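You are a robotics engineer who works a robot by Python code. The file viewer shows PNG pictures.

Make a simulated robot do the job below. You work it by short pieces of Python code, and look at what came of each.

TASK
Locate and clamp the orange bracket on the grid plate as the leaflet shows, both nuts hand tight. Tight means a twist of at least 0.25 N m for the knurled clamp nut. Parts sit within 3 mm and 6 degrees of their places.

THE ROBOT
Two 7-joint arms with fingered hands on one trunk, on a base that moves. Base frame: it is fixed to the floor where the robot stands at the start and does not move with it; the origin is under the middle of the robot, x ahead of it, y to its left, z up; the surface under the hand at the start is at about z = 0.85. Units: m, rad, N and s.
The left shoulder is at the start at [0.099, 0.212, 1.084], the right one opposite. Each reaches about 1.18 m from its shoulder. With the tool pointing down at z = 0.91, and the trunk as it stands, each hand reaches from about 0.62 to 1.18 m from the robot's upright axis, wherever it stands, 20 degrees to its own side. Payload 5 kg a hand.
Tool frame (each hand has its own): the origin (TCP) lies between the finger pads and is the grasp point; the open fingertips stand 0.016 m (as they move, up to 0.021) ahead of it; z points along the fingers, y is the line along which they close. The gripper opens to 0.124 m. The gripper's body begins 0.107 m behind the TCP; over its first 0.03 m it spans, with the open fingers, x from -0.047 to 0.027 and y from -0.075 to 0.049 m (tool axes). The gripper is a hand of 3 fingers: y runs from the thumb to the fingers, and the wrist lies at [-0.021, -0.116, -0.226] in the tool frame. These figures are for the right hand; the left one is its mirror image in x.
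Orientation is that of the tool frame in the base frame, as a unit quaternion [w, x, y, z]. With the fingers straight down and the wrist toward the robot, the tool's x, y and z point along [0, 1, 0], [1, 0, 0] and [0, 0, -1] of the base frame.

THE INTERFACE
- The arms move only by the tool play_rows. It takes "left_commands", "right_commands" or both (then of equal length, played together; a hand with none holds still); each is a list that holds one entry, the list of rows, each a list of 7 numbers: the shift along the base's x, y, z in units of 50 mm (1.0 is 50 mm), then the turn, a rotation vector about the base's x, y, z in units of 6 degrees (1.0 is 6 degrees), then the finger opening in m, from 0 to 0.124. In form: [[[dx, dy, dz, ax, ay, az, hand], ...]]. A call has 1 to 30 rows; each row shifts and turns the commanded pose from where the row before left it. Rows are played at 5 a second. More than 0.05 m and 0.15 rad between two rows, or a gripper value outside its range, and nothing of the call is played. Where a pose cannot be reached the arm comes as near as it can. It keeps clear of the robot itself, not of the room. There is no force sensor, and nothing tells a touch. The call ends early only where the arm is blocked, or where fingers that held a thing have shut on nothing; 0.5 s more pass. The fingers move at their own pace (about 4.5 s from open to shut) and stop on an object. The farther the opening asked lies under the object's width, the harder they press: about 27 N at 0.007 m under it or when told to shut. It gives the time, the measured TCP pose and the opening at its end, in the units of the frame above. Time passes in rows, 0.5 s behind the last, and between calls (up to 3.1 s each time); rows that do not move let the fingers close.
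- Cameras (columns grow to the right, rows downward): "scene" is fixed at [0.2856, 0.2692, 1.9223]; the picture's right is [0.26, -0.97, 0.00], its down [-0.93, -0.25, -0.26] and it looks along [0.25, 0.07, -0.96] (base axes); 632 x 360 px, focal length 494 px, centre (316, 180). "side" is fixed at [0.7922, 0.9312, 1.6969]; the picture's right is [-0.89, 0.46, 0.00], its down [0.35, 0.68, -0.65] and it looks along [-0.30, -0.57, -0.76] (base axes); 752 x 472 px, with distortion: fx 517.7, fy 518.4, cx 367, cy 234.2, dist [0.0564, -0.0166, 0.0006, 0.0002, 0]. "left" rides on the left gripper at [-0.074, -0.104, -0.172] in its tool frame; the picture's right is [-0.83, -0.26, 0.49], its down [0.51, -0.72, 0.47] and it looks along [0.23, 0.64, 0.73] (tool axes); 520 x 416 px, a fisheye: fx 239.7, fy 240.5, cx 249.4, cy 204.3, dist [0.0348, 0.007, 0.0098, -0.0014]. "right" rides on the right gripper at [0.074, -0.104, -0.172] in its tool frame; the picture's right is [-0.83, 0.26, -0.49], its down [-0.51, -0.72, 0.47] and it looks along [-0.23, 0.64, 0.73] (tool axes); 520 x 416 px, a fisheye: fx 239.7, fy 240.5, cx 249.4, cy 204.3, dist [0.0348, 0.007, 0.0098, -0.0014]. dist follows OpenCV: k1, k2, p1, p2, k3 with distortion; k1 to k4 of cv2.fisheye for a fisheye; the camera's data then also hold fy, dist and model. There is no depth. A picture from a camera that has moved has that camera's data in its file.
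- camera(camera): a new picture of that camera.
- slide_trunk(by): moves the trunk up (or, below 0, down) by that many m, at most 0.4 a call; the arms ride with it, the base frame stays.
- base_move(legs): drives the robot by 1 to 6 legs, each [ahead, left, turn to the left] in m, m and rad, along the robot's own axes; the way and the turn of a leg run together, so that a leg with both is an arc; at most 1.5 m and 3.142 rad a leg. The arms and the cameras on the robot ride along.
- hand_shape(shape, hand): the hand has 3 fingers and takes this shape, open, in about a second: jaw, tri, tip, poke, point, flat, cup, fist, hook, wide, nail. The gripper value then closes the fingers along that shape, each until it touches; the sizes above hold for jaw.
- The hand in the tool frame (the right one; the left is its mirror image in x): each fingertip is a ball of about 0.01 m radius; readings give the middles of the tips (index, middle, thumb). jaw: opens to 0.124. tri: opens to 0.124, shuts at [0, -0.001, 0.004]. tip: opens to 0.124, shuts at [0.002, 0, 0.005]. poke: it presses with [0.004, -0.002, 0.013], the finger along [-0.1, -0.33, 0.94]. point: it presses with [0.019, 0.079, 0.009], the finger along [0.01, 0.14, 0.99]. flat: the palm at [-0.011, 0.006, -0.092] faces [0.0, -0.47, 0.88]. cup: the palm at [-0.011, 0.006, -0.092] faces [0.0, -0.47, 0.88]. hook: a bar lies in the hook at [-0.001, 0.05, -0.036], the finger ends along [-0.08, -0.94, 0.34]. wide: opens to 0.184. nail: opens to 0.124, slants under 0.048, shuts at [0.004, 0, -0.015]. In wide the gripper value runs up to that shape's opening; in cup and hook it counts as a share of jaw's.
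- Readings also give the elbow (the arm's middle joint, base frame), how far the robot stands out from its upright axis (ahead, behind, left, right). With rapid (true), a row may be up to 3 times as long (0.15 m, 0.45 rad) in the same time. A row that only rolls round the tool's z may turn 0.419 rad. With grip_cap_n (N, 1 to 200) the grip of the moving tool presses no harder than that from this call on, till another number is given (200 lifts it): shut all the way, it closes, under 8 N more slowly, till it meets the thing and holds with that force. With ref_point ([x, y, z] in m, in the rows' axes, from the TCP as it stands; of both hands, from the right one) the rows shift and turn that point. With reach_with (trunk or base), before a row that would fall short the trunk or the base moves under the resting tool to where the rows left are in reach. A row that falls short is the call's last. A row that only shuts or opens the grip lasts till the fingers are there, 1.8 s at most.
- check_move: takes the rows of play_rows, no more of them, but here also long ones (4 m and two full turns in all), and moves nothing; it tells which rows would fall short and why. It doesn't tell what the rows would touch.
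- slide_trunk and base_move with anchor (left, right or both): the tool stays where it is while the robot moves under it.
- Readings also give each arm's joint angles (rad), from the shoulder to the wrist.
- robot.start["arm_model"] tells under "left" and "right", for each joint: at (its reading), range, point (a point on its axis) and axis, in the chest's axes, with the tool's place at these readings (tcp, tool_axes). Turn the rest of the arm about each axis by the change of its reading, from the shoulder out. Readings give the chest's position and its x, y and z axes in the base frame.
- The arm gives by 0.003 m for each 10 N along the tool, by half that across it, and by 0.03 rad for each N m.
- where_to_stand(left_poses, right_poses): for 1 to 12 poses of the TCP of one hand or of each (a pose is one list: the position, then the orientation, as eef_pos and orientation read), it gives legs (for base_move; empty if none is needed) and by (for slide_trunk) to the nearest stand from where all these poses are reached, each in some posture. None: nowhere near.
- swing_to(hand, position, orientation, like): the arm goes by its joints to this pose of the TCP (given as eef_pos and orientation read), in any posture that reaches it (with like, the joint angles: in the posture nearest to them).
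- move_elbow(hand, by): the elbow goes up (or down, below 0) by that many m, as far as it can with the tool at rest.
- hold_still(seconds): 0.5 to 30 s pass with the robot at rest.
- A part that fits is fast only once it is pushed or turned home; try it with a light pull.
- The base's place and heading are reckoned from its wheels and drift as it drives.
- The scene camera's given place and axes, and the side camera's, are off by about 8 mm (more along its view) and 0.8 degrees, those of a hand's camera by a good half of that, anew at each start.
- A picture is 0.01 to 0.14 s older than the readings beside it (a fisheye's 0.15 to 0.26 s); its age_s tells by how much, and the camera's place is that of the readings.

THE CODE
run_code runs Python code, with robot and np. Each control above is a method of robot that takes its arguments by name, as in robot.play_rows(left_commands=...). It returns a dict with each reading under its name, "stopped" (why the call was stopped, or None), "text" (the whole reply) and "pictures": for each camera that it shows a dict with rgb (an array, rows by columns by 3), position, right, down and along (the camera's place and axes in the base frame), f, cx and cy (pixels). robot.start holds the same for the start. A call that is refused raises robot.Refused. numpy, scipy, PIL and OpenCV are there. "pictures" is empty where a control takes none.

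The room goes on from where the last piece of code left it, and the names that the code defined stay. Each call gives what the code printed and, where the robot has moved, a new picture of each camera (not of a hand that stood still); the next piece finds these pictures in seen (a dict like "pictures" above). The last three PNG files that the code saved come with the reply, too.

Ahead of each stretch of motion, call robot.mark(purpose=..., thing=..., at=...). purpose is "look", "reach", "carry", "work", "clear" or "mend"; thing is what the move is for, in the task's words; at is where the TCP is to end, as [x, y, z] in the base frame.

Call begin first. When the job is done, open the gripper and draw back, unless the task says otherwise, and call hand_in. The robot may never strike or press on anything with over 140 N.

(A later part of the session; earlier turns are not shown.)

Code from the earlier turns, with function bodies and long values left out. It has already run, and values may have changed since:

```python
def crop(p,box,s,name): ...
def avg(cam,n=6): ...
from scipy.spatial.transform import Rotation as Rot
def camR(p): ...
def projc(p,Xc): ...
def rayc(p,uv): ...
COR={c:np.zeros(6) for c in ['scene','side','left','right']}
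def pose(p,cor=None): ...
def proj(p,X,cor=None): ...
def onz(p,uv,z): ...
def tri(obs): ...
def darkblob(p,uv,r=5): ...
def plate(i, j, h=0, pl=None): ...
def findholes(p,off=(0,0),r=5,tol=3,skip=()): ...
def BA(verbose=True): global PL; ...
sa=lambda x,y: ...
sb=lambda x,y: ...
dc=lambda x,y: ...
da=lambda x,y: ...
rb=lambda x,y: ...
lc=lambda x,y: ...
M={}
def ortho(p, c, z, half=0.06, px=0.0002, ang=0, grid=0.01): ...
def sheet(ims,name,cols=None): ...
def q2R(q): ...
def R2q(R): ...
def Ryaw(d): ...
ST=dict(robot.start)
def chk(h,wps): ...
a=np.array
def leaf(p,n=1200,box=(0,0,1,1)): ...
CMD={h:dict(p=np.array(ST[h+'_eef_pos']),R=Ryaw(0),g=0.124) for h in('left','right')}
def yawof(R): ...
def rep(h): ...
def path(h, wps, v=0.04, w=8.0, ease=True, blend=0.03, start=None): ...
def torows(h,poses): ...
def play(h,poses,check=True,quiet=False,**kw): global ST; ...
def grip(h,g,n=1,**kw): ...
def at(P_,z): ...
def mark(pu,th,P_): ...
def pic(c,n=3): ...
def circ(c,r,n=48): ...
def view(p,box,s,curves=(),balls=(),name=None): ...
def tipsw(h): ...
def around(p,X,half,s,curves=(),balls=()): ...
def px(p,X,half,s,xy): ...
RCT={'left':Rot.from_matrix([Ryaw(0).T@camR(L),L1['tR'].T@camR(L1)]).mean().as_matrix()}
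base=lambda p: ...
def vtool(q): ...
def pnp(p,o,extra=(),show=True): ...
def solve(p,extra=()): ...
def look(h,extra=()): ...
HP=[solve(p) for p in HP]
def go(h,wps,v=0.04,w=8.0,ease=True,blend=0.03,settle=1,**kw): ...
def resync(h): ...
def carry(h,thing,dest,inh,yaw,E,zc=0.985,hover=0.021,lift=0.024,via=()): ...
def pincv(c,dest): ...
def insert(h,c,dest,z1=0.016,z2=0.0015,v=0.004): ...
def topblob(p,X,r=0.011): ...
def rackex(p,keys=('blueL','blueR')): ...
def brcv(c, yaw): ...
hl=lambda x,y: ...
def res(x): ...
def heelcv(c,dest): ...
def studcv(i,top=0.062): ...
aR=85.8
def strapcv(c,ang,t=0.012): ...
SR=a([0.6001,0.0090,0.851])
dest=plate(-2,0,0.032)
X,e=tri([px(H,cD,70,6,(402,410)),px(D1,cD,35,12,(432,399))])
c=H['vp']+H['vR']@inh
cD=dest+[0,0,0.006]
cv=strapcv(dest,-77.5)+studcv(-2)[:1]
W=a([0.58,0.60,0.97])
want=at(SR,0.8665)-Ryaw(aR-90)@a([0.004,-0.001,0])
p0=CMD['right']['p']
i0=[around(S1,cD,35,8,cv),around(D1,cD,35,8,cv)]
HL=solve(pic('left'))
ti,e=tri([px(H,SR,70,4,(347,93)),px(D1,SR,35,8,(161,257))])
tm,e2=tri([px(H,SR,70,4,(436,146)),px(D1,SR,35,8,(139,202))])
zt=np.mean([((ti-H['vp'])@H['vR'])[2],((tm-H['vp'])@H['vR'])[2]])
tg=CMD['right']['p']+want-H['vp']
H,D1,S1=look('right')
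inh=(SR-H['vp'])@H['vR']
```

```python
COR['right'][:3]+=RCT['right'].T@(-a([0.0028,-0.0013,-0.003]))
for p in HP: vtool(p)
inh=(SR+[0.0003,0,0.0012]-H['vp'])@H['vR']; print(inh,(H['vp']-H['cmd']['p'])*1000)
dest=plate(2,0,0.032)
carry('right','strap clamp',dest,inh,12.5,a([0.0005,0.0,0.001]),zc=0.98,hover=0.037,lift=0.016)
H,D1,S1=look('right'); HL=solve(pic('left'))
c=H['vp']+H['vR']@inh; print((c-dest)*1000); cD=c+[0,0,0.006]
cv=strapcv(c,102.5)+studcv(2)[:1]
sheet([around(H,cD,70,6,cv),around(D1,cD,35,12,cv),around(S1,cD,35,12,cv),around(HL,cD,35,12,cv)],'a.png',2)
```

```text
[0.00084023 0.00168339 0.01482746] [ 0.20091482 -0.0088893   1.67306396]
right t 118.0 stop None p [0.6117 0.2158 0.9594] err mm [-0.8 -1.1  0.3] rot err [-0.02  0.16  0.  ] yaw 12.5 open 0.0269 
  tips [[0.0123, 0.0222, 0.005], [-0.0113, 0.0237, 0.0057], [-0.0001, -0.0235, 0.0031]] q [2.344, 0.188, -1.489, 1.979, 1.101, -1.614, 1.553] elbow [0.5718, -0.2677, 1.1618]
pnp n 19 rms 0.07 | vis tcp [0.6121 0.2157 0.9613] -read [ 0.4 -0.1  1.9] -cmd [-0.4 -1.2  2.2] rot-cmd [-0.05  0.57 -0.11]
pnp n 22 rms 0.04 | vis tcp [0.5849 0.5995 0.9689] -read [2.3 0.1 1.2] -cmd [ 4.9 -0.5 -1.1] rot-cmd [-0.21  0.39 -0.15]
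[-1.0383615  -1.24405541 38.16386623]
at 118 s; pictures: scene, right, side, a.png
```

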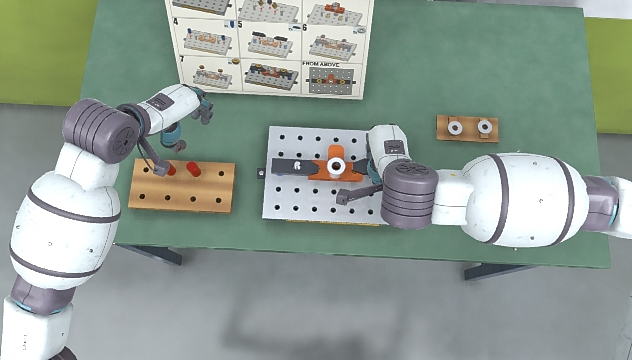

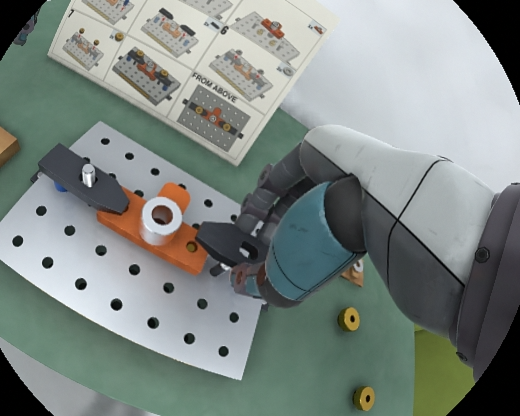

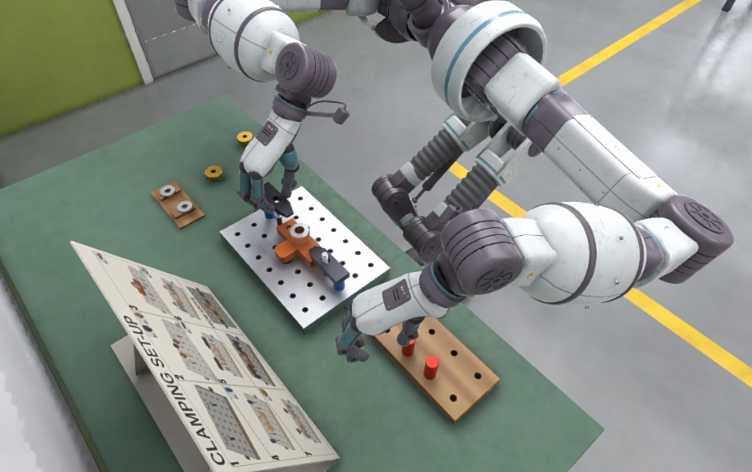

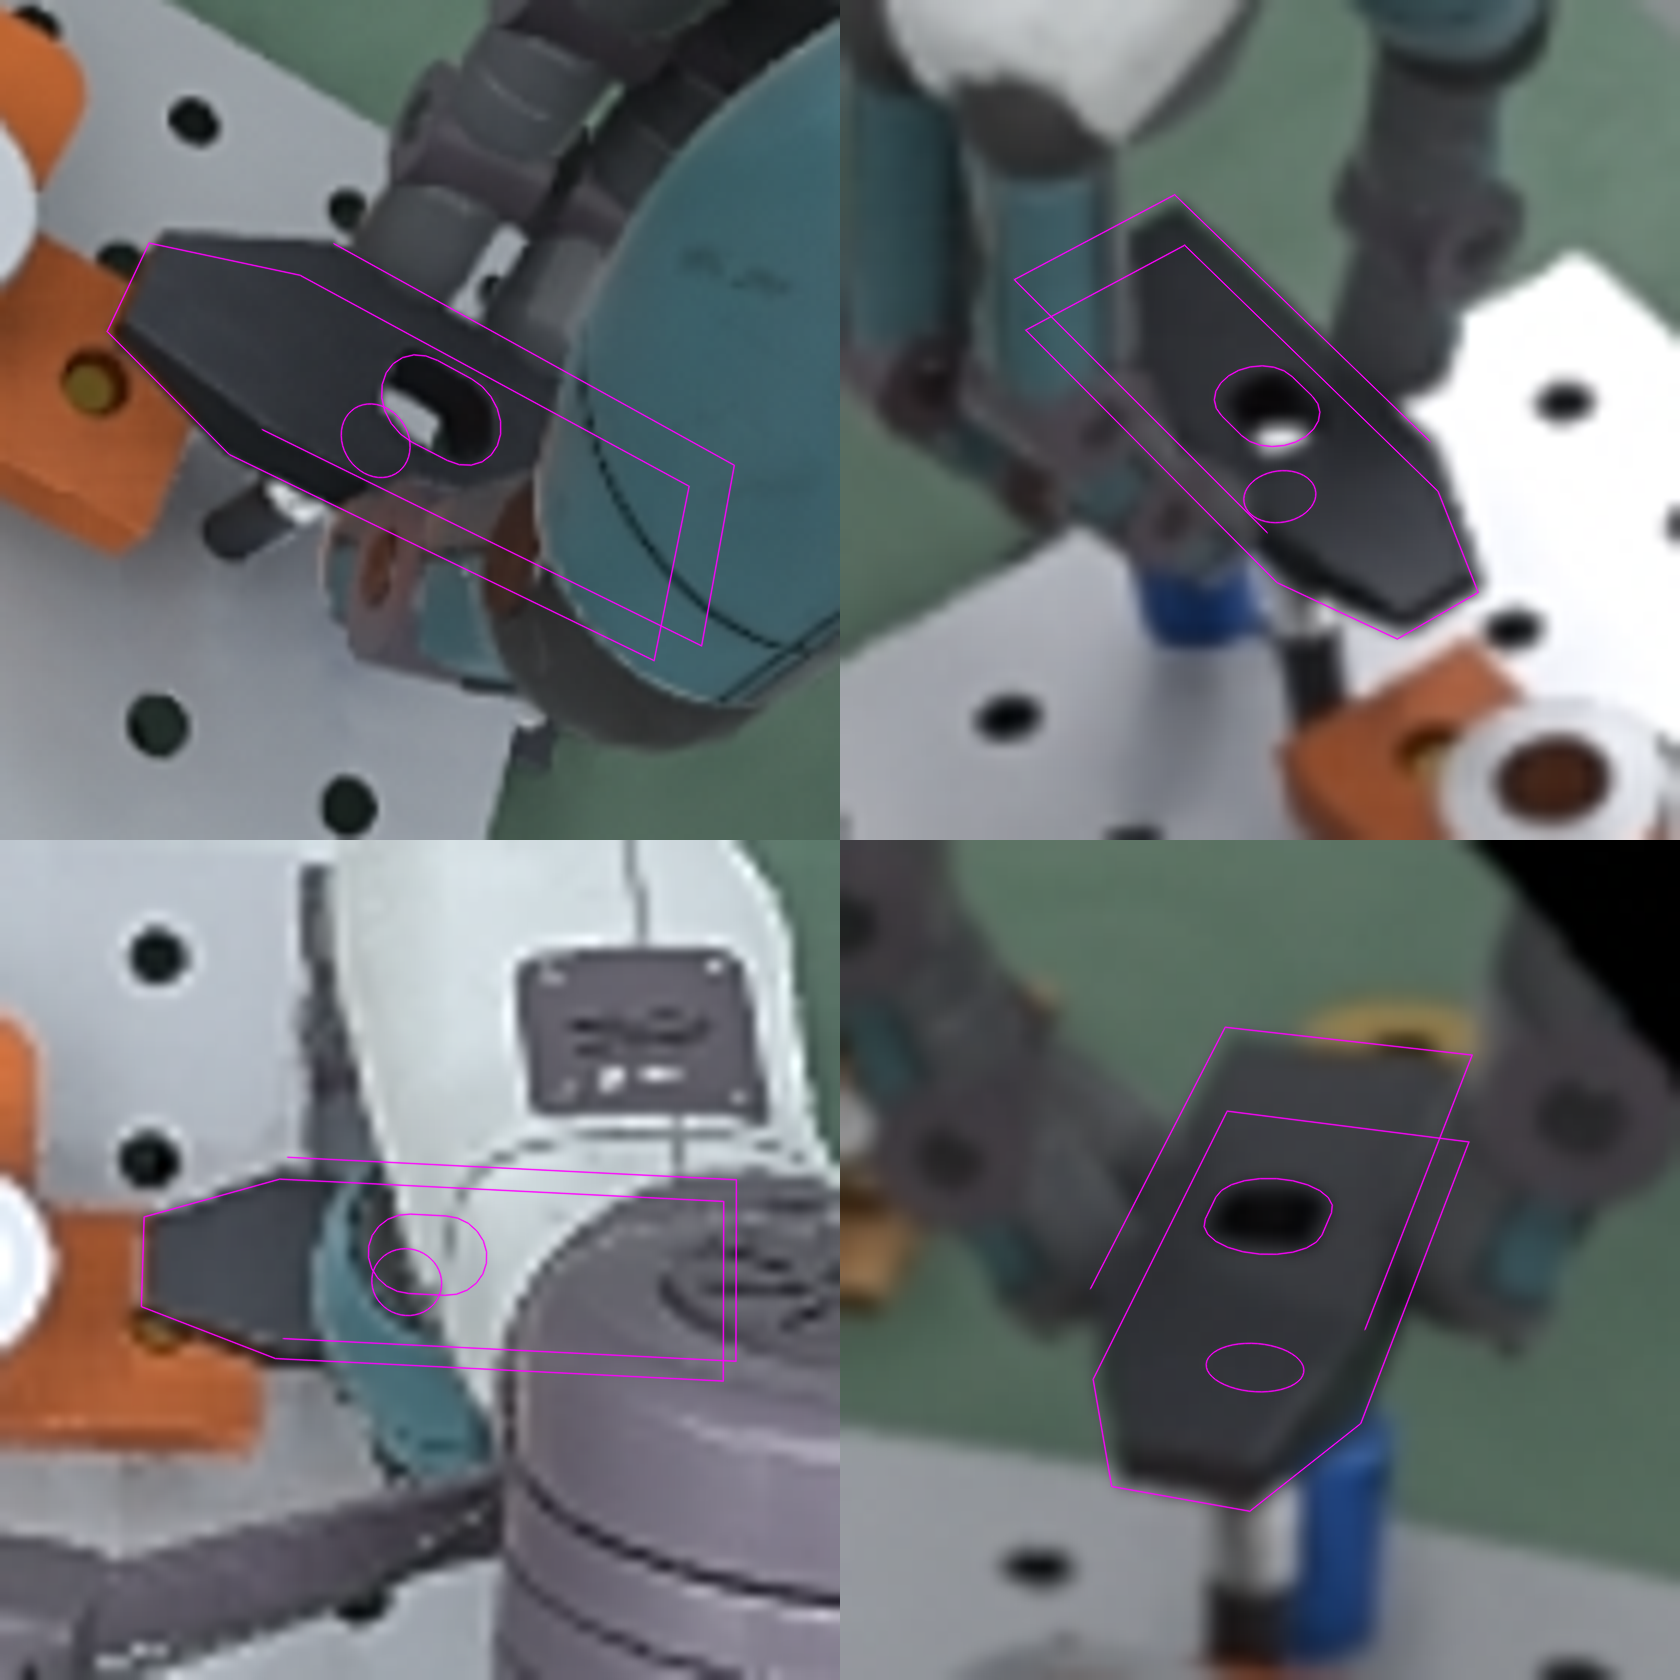

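```python
c=c+[-0.0004,0.0002,0]; inh=(c-H['vp'])@H['vR']
insert('right',c,dest,z1=0.034,z2=0.001,v=0.005)
H,D1,S1=look('right')
c=H['vp']+H['vR']@inh; print((c-dest)*1000); cD=dest+[0,0,0.006]
cv=strapcv(dest,102.5)+studcv(2)[:1]
sheet([around(H,cD,70,4,cv),around(D1,cD,35,8,cv),around(S1,cD,35,8,cv)],'a.png',3)
print([(i,base(p),p['vp'].round(3)) for i,p in enumerate(HP)][-6:])
def wcv(c): return [circ(c,0.016),circ(c,0.0065),circ(c-[0,0,0.006],0.016)]
def ncv(c): return [circ(c,0.02),circ(c,0.006),circ(c-[0,0,0.012],0.02),circ(c-[0,0,0.022],0.012)]
sheet([around(HP[29],M['w1'],28,10,wcv(M['w1'])),around(HP[-3],M['w1'],28,10,wcv(M['w1'])),around(HP[22],M['w1'],28,10),around(HP[29],M['nut1'],28,10,ncv(M['nut1'])),around(HP[-3],M['nut2'],28,10,ncv(M['nut2'])),around(HP[5],M['nut1'],20,14,ncv(M['nut1'])),around(HP[29],M['w1'],28,10),around(HP[-3],M['w1'],28,10),around(HP[-3],M['nut2'],28,10)],'b.png',3)
```

```text
right t 120.1 stop None p [0.6141 0.2179 0.9238] err mm [ 0.2 -0.1  1.9] rot err [-0.09  0.07 -0.16] yaw 12.3 open 0.0271 
  tips [[0.0123, 0.0222, 0.005], [-0.0116, 0.0222, 0.004], [0.0005, -0.0252, 0.0033]] q [2.297, 0.187, -1.525, 1.986, 1.04, -1.597, 1.571] elbow [0.5718, -0.2649, 1.1369]
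pnp n 17 rms 0.07 | vis tcp [0.6136 0.2175 0.9256] -read [-0.5 -0.4  1.8] -cmd [-0.3 -0.4  3.7] rot-cmd [-0.14  0.54 -0.13]
[0.08007888 0.79061138 2.47724519]
[(36, 'left', array([0.582, 0.378, 0.959])), (37, 'left', array([0.581, 0.378, 0.927])), (38, 'right', array([0.601, 0.007, 0.889])), (39, 'right', array([0.599, 0.008, 0.867])), (40, 'right', array([0.612, 0.216, 0.961])), (41, 'right', array([0.614, 0.218, 0.926]))]
at 120 s; pictures: scene, right, side, a.png, b.png
```

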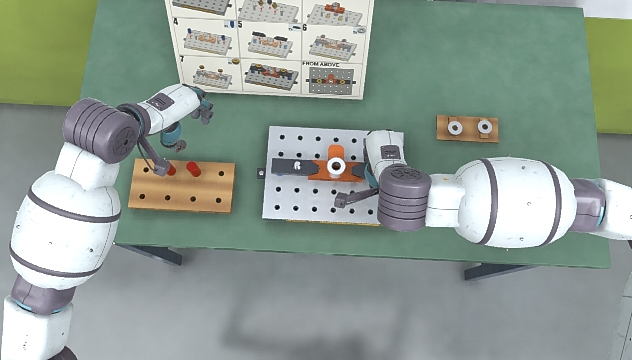

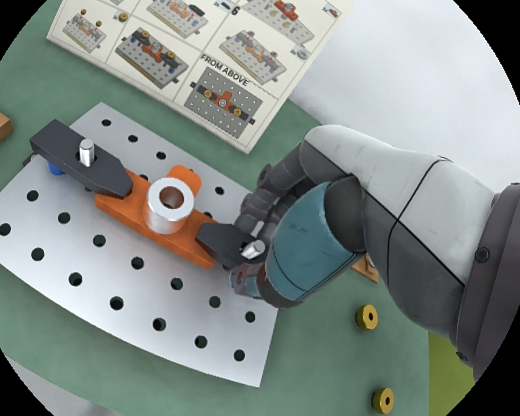

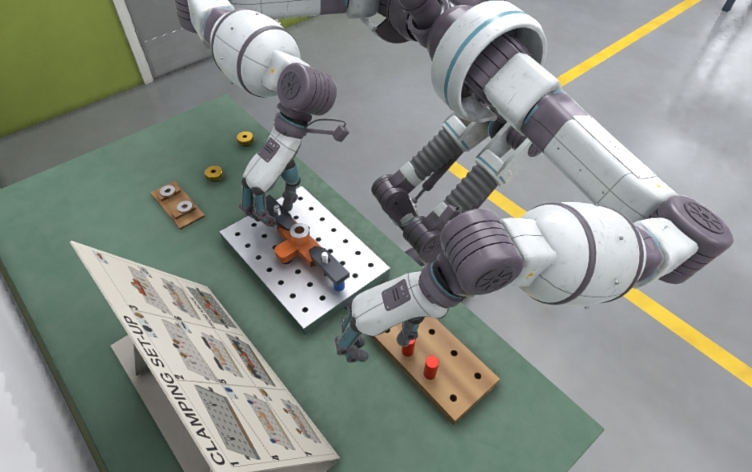

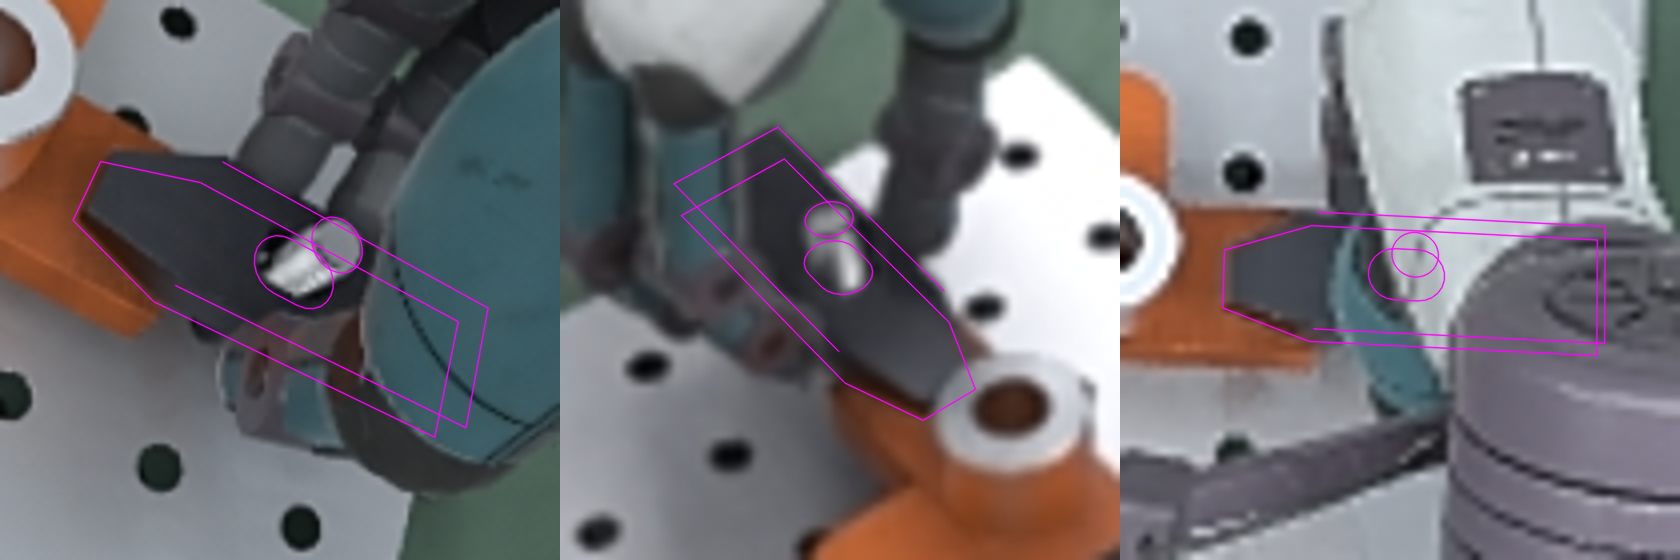

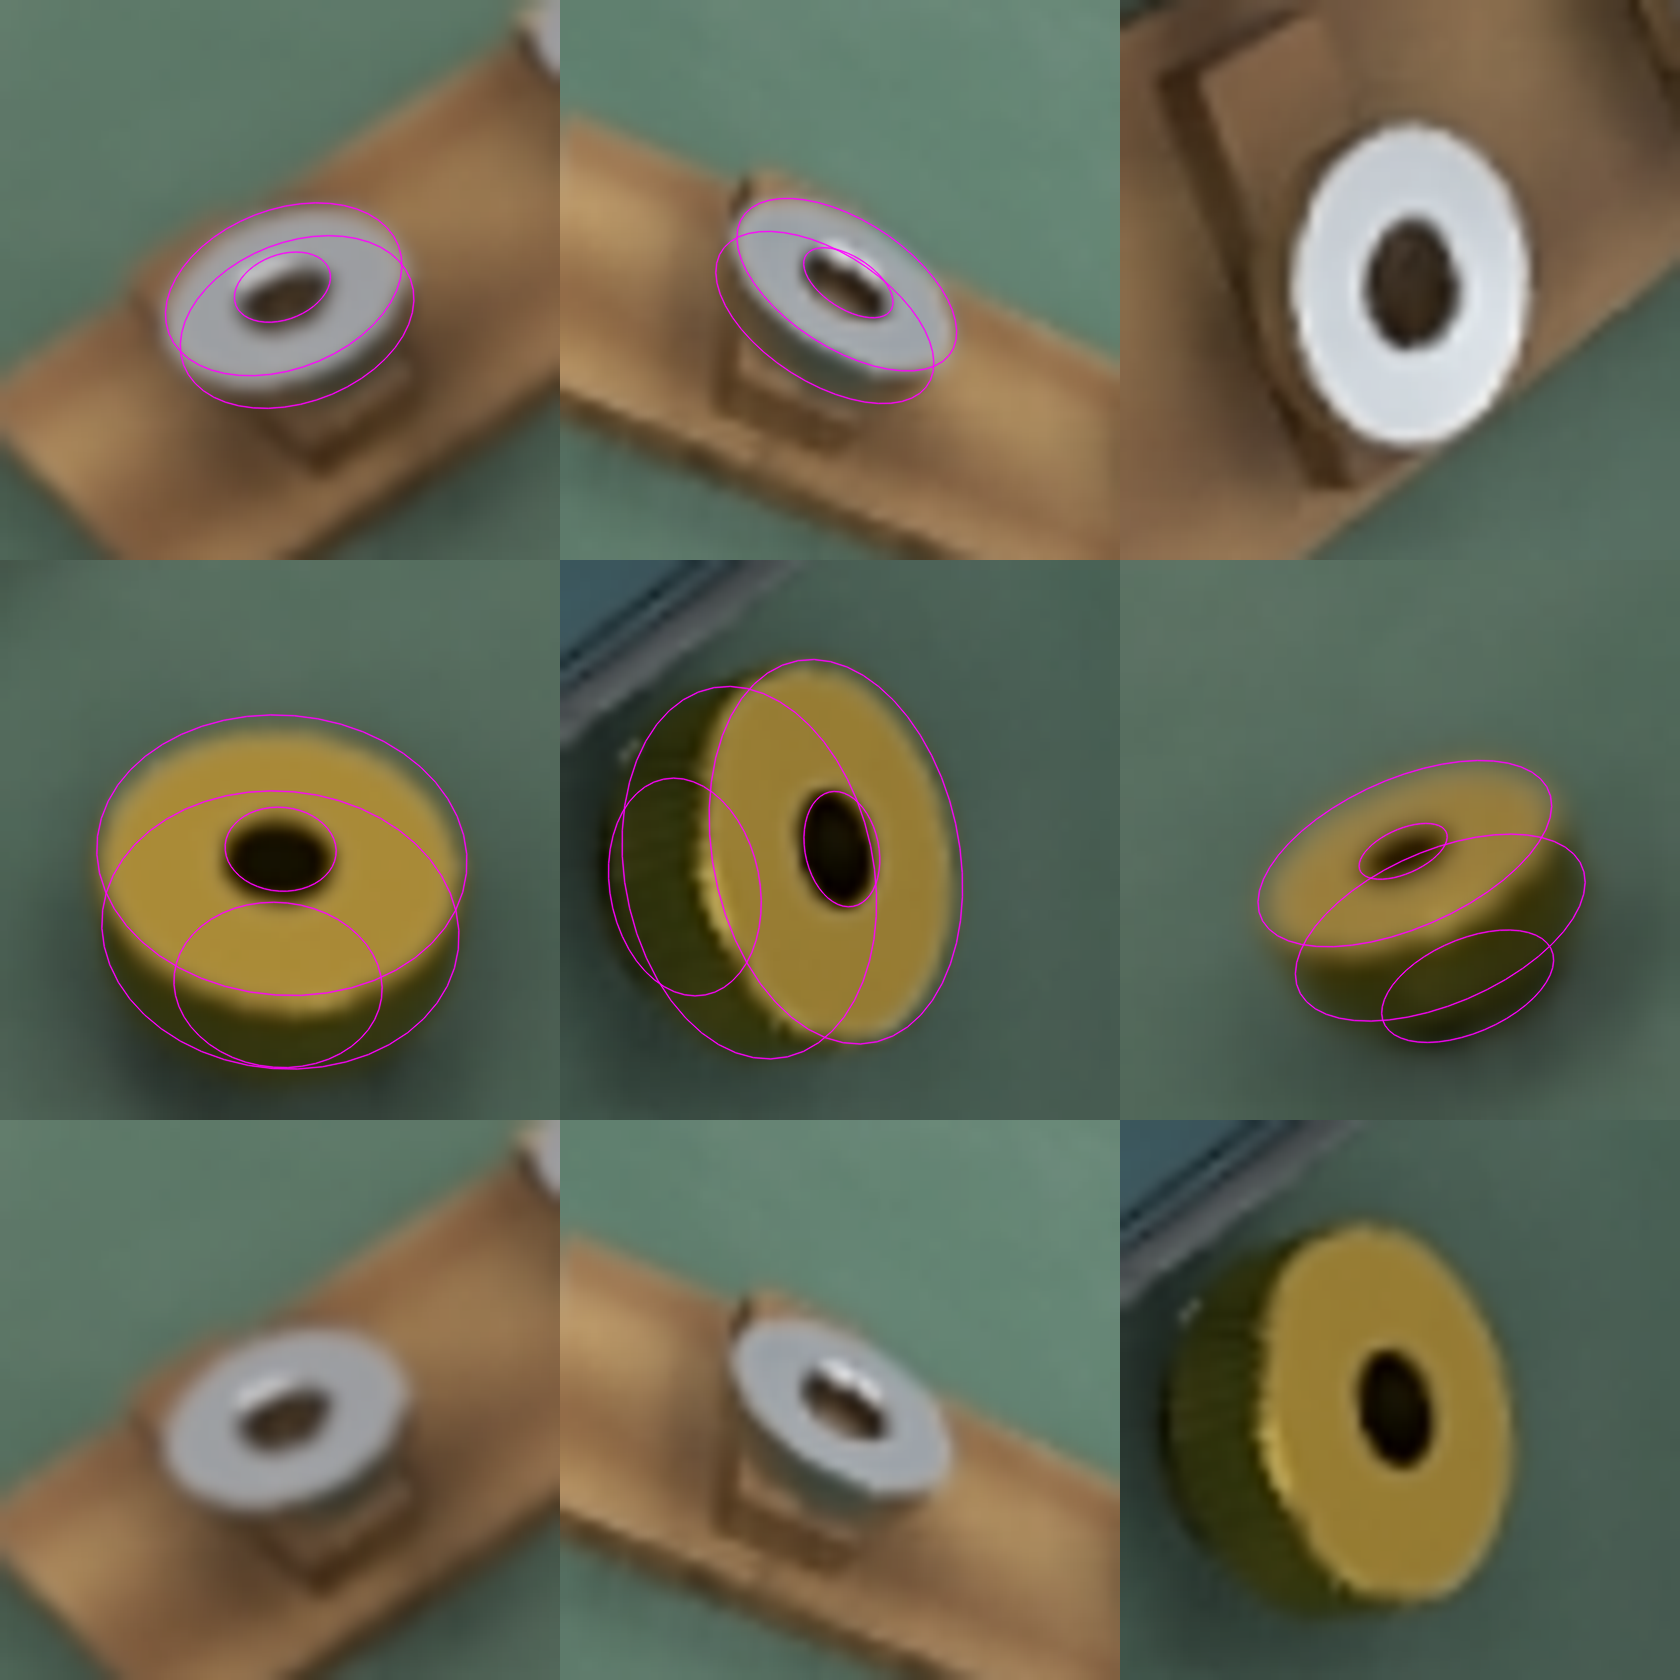

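```python
w1,e=tri([px(HP[29],M['w1'],28,10,(287,295)),px(HP[39],M['w1'],28,10,(283,284)),sb(511,467),da(323,456),rb(1024,470)]); print(w1,e)
n1,e=tri([px(HP[29],M['nut1'],28,10,(277,302)),sb(675,735),da(467,282),px(HP[5],M['nut1'],20,14,(286,293))]); print(n1,e)
n2,e=tri([px(HP[39],M['nut2'],28,10,(276,289)),sb(863,1075),da(624,107),rb(1232,1035)]); print(n2,e)
print(onz(*px(HP[39],M['w1'],28,10,(190,182)),0.8655))
go('right',[(CMD['right']['p']+[0,-0.0004,-0.0018],None,None)],v=0.002,ease=False,settle=0)
mark('clear','strap clamp',at(CMD['right']['p'],0.975))
grip('right',0.046)
def Rl(y): return Ryaw(y)@Rot.from_euler('x',-2.2,degrees=True).as_matrix()
want=at(w1,w1[2]-0.0025+0.004)-Ryaw(106)@a([0,0.0008,0]); tg=want-a([0,0,0.002]); p0=CMD['right']['p']
mark('reach','washer',tg)
go('right',[(at(p0,0.975),None,None),(at(tg,0.96),Rl(106),0.043),(tg+[0,0,0.018],None,None)],settle=2)
H,D1,S1=look('right')
sheet([around(S1,cD,35,8,cv),around(D1,cD,35,8,cv),around(H,w1,70,4,wcv(w1),tipsw('right')),around(D1,w1,35,8,wcv(w1),tipsw('right'))],'a.png',2)
```

```text
[0.77653438 0.06198179 0.87106018] [-0.12 -0.43  0.41  0.39 -0.12  0.21 -0.14  0.06 -1.04 -0.11]
[ 0.68815261 -0.0152351   0.87214086] [ 0.18 -0.5  -0.51  0.36  0.07  0.2   0.08  0.25]
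[ 0.58276283 -0.10368532  0.87136897] [ 0.18 -0.03  0.14  0.07 -0.39  0.3  -0.47  0.3 ]
[[0.7968093  0.07940153 0.8655    ]]
right t 120.6 stop None p [0.6136 0.2193 0.9221] err mm [-0.3  1.7  2. ] rot err [-0.09  0.07 -0.16] yaw 12.3 open 0.0278 
  tips [[0.0123, 0.0216, 0.004], [-0.0116, 0.0222, 0.004], [0.0005, -0.0252, 0.0033]] q [2.295, 0.188, -1.525, 1.988, 1.037, -1.597, 1.571] elbow [0.5732, -0.2667, 1.1353]
right t 122.2 stop None p [0.6138 0.2173 0.92  ] err mm [-0.1 -0.3 -0.1] rot err [-0.18  0.14 -0.16] yaw 12.3 open 0.0463 
  tips [[0.013, 0.0331, 0.0047], [-0.0128, 0.033, 0.0042], [0.0, -0.0344, 0.0031]] q [2.293, 0.187, -1.529, 1.988, 1.035, -1.597, 1.573] elbow [0.572, -0.2646, 1.1336]
right t 126.1 stop None p [0.7759 0.0616 0.8892] err mm [-0.9  0.4  0.6] rot err [-0.11 -0.09 -0.37] yaw 105.6 open 0.043 
  tips [[0.0124, 0.0306, 0.005], [-0.0121, 0.031, 0.0046], [0.0002, -0.0319, 0.0045]] q [2.04, 0.429, -1.26, 1.41, 1.916, -1.353, -0.911] elbow [0.5438, -0.3763, 1.026]
pnp n 10 rms 0.06 | vis tcp [0.7779 0.06   0.8894] -read [ 2.  -1.6  0.2] -cmd [ 1.1 -1.2  0.9] rot-cmd [-0.43 -0.02 -0.28]
at 126 s; pictures: scene, right, side, a.png
```

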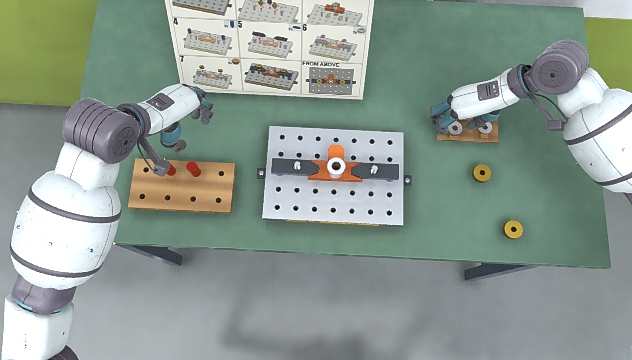

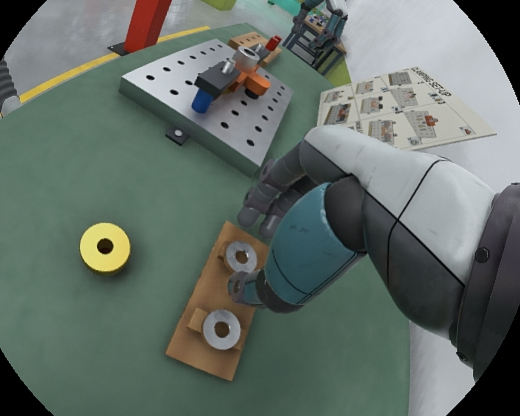

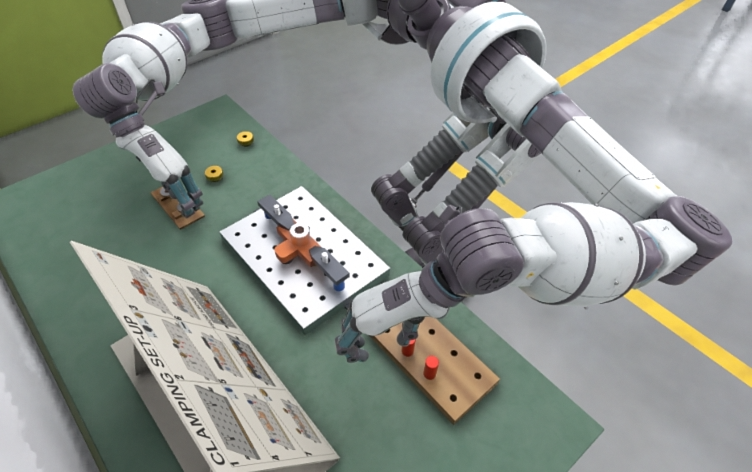

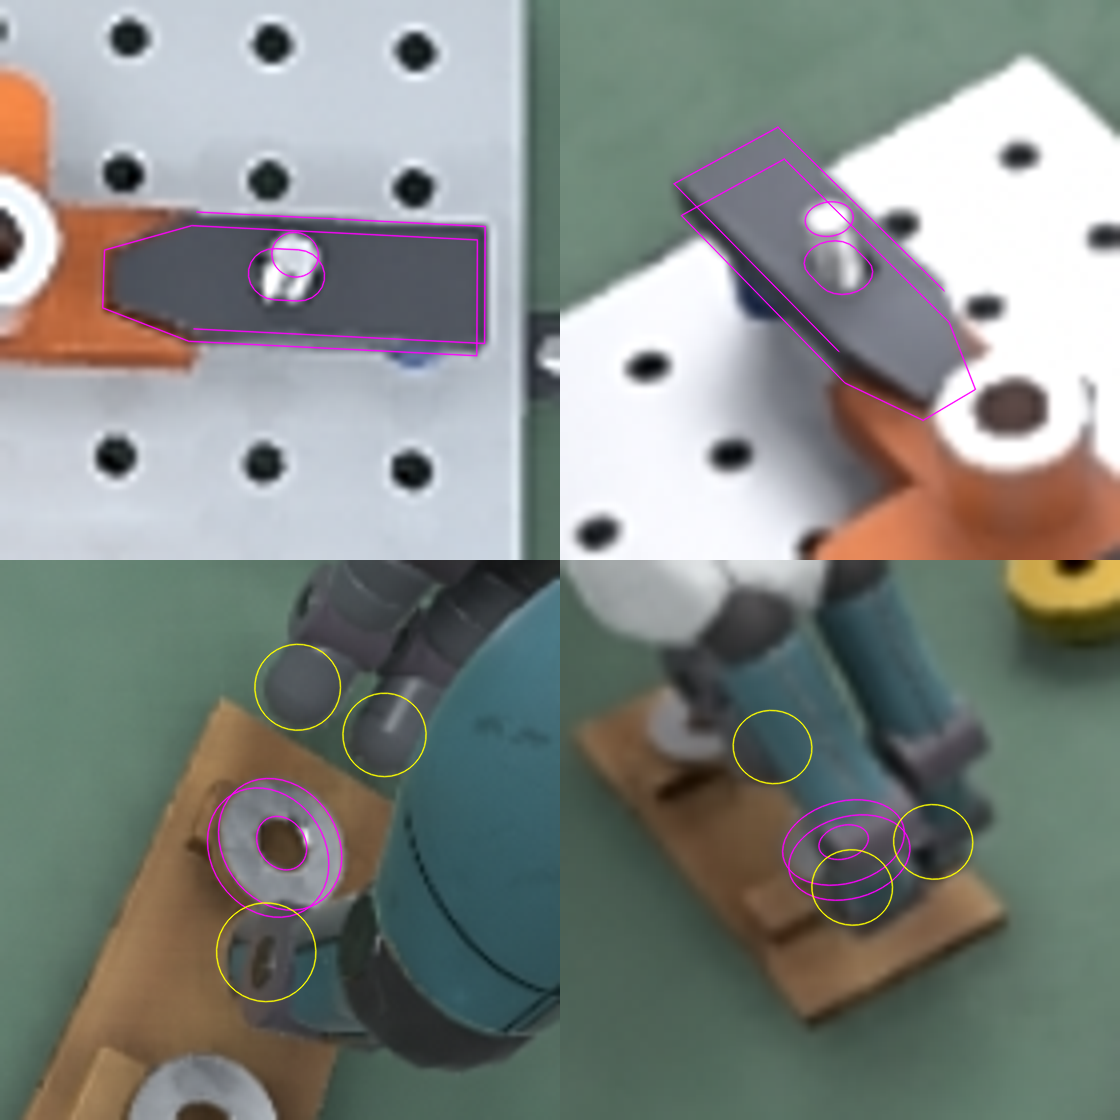

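```python
w1=at((w1+onz(*px(H,w1,70,4,(283,285)),0.871)[0])/2,0.871)
want=at(w1,0.8724)-Ryaw(106)@a([0,0.0008,0])
go('right',[(CMD['right']['p']+want-H['vp'],None,0.040)],v=0.008,settle=1)
H,D1,S1=look('right'); print((H['vp']-want)*1000, (H['vp']+a(ST['right_fingertips'])@H['vR'].T).round(4))
HL=solve(pic('left'))
sheet([around(H,w1,56,5,wcv(w1),tipsw('right')),around(S1,w1,28,10,wcv(w1),tipsw('right')),around(HL,w1,28,10,wcv(w1),tipsw('right'))],'a.png',3)
```

```text
right t 127.3 stop None p [0.7739 0.0633 0.8734] err mm [-2.   1.   1.9] rot err [-0.09 -0.2  -0.37] yaw 105.6 open 0.0408 
  tips [[0.0126, 0.0297, 0.0047], [-0.0123, 0.0299, 0.0046], [0.0, -0.0308, 0.0032]] q [2.021, 0.429, -1.264, 1.412, 1.902, -1.342, -0.92] elbow [0.5428, -0.378, 1.0177]
pnp n 11 rms 0.08 | vis tcp [0.7775 0.0604 0.875 ] -read [ 3.6 -2.9  1.6] -cmd [ 1.7 -1.9  3.5] rot-cmd [-0.42 -0.15 -0.32]
[ 0.54894599 -0.68096536  2.61897011] [[0.7574 0.0857 0.8712]
 [0.7813 0.0927 0.8713]
 [0.7858 0.0309 0.8709]]
pnp n 22 rms 0.05 | vis tcp [0.5841 0.5997 0.9682] -read [1.5 0.4 0.1] -cmd [ 4.1 -0.3 -1.8] rot-cmd [-0.23  0.4  -0.14]
at 127 s; pictures: scene, right, side, a.png
```

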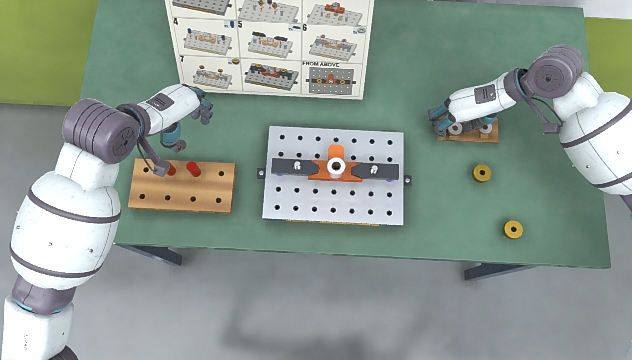

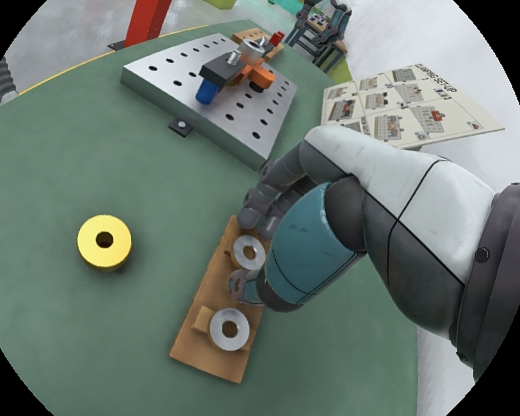

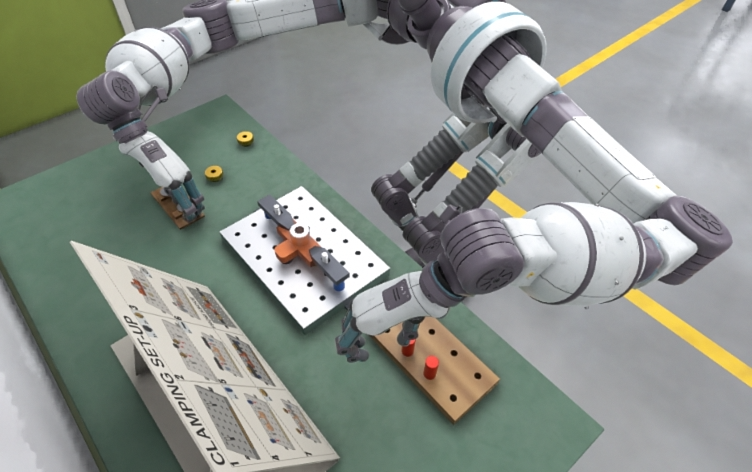

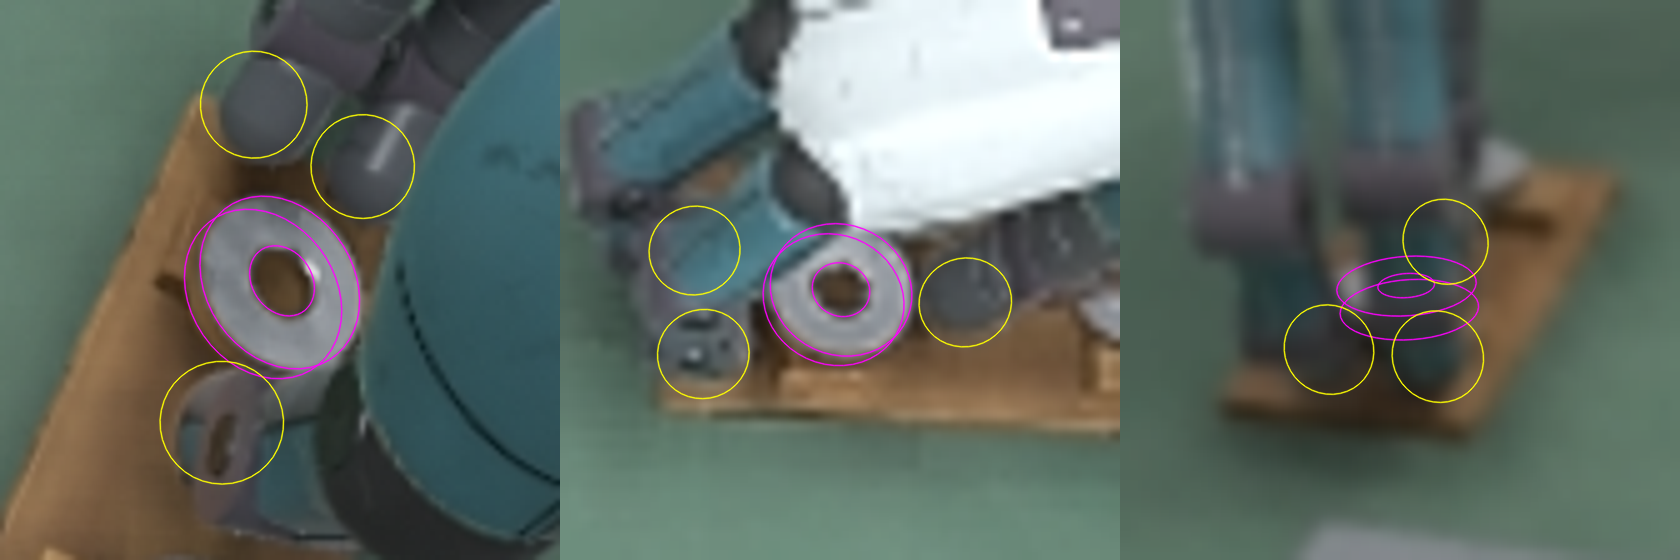

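```python
go('right',[(CMD['right']['p']+want-H['vp']+[0,0,0.0003],None,0.036)],ease=False,settle=0,grip_cap_n=9)
grip('right',0.0,grip_cap_n=9)
H,D1,S1=look('right'); print((H['vp']-want)*1000, (H['vp']+a(ST['right_fingertips'])@H['vR'].T).round(4))
HL=solve(pic('left'))
sheet([around(H,w1,56,5,wcv(w1)),around(S1,w1,28,10,wcv(w1)),around(HL,w1,28,10,wcv(w1))],'a.png',3)
```

```text
right t 128.0 stop None p [0.7737 0.0627 0.8719] err mm [-1.6 -0.3  2.7] rot err [-0.33 -0.12 -0.13] yaw 105.9 open 0.0368 
  tips [[0.0126, 0.0257, 0.0043], [-0.0121, 0.0259, 0.0028], [0.0018, -0.0241, 0.0021]] q [2.019, 0.429, -1.265, 1.412, 1.899, -1.34, -0.918] elbow [0.5457, -0.3834, 1.0129]
right t 129.5 stop None p [0.7739 0.0625 0.8723] err mm [-1.4 -0.5  3.1] rot err [-0.33 -0.12 -0.13] yaw 105.9 open 0.0259 
  tips [[0.0121, 0.0201, 0.0052], [-0.0122, 0.0182, 0.0043], [0.0005, -0.0241, 0.003]] q [2.021, 0.429, -1.264, 1.412, 1.899, -1.342, -0.918] elbow [0.5431, -0.3803, 1.0113]
pnp n 11 rms 0.06 | vis tcp [0.7776 0.0601 0.8744] -read [ 3.7 -2.4  2.1] -cmd [ 2.2 -2.9  5.2] rot-cmd [-0.57 -0.2  -0.39]
[ 0.57130191 -1.02917886  1.99795288] [[0.7605 0.0763 0.8698]
 [0.7844 0.081  0.8706]
 [0.7835 0.0368 0.8707]]
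pnp n 22 rms 0.04 | vis tcp [0.5842 0.5993 0.9685] -read [1.5 0.4 0.3] -cmd [ 4.2 -0.7 -1.5] rot-cmd [-0.21  0.4  -0.16]
at 130 s; pictures: scene, right, side, a.png
```

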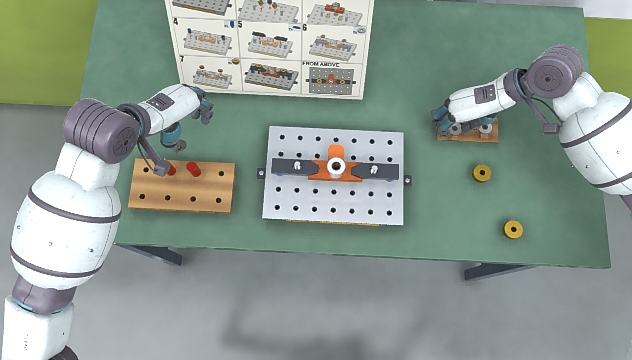

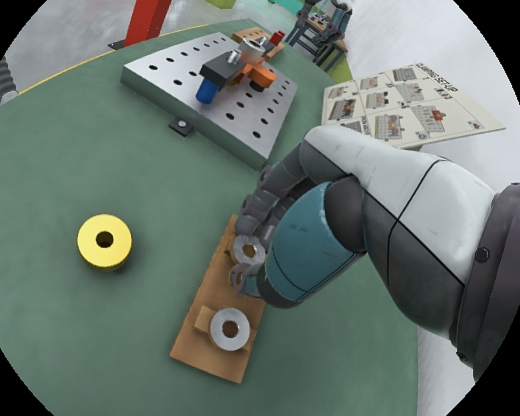

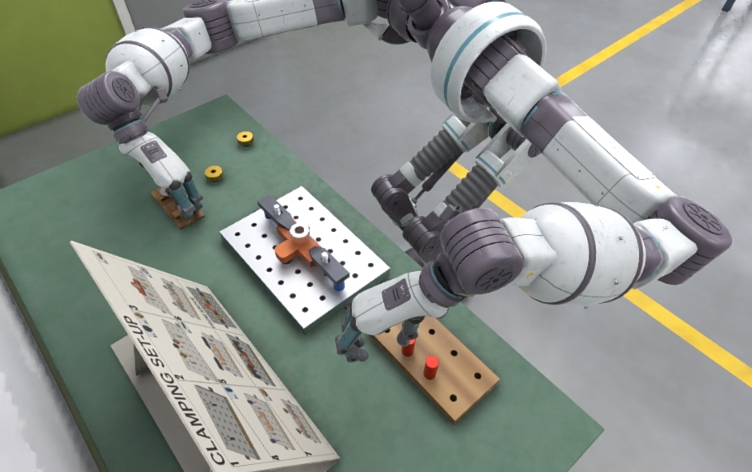

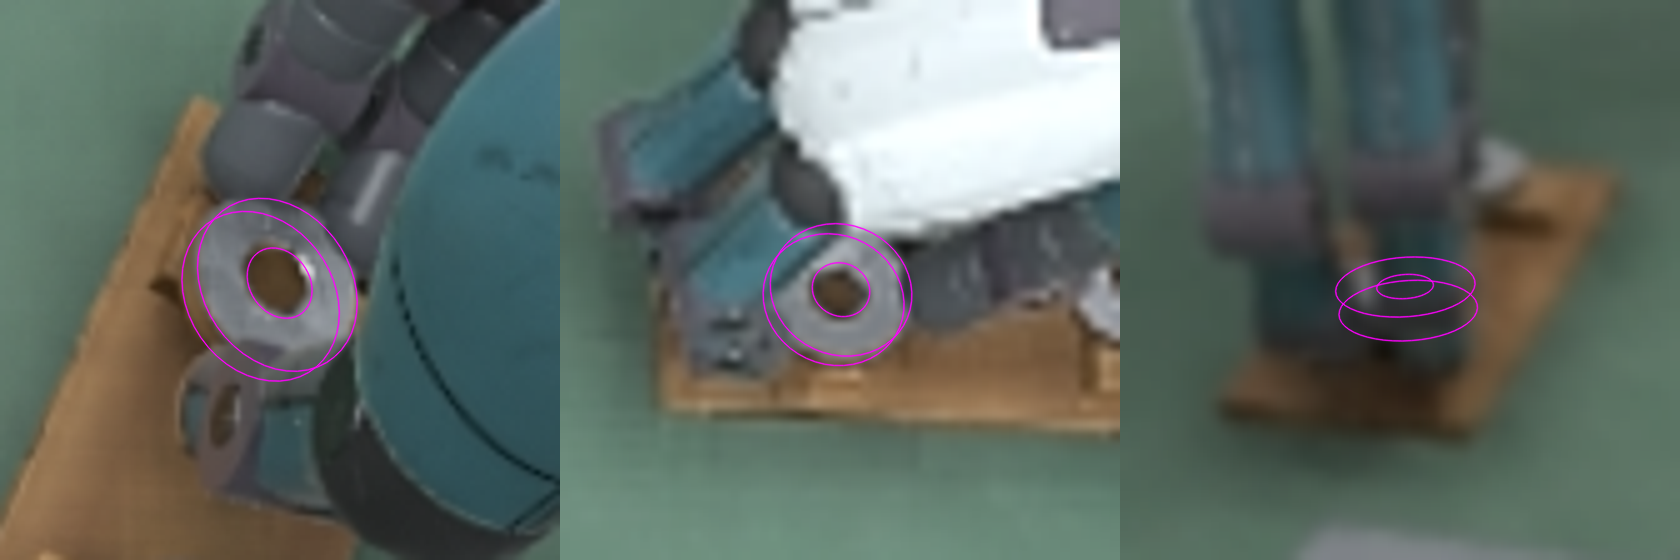

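```python
inh=(w1-H['vp'])@H['vR']; print(inh)   # top centre of the washer
dest=plate(-2,0,0.049)
tg=dest-Rl(25)@inh-a([0,-0.0005,0.002]); mark('carry','washer',tg+[0,0,0.007])
p0=CMD['right']['p']
go('right',[(p0+[0,0,0.024],None,None)],v=0.008,ease=False,settle=0)
H=solve(pic('right')); c=H['vp']+H['vR']@inh; i0=around(H,c,40,7,wcv(c))
q=proj(H,c+H['vR']@a([0,0.011,0]))[0].astype(int); col=H['rgb'][q[1],q[0]]; print(col)
assert ST['right_opening']>0.022
go('right',[(at(p0,0.98),None,None),(at(tg,0.98),Rl(25),None),(tg+[0,0,0.024],None,None)],v=0.035,settle=2)
H,D1,S1=look('right'); HL=solve(pic('left'))
c=H['vp']+H['vR']@inh; print((c-dest)*1000)
def wcv(c): return [circ(c,0.016),circ(c,0.0065),circ(c-[0,0,0.005],0.016)]
cv=wcv(c)+studcv(-2)[:1]
sheet([around(H,c,35,8,cv),around(D1,c,20,14,cv),around(HL,c,28,10,cv),i0,around(D1,c,20,14),around(HL,c,28,10)],'a.png',3)
```

```text
[0.00028118 0.00184963 0.00345056]
right t 130.6 stop None p [0.7752 0.0633 0.894 ] err mm [-0.1  0.3  0.8] rot err [ 0.02 -0.19 -0.25] yaw 105.8 open 0.0244 
  tips [[0.0121, 0.0201, 0.0052], [-0.0124, 0.0183, 0.0051], [0.0005, -0.0241, 0.003]] q [2.051, 0.429, -1.264, 1.41, 1.923, -1.354, -0.906] elbow [0.5466, -0.3813, 1.0272]
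pnp n 11 rms 0.04 | vis tcp [0.778  0.061  0.8947] -read [ 2.8 -2.3  0.7] -cmd [ 2.7 -2.   1.5] rot-cmd [-0.47 -0.15 -0.34]
[ 97 101 105]
right t 134.7 stop None p [0.5773 0.3741 0.9507] err mm [-0.9  0.4  0. ] rot err [-0.22 -0.09 -0.1 ] yaw 24.9 open 0.0233 
  tips [[0.0121, 0.0201, 0.0052], [-0.0128, 0.0183, 0.0049], [0.0005, -0.0241, 0.003]] q [2.393, -0.093, -1.545, 1.763, 1.077, -1.456, 1.47] elbow [0.5593, -0.1339, 1.1774]
pnp n 15 rms 0.06 | vis tcp [0.5763 0.3723 0.952 ] -read [-1.  -1.8  1.3] -cmd [-1.9 -1.4  1.4] rot-cmd [-0.11  0.11 -0.12]
pnp n 15 rms 0.05 | vis tcp [0.584  0.5997 0.968 ] -read [0.9 0.6 0.1] -cmd [ 4.  -0.3 -2. ] rot-cmd [-0.22  0.38 -0.1 ]
[-1.87511239 -0.87697197 23.37609643]
at 135 s; pictures: scene, right, side, a.png
```

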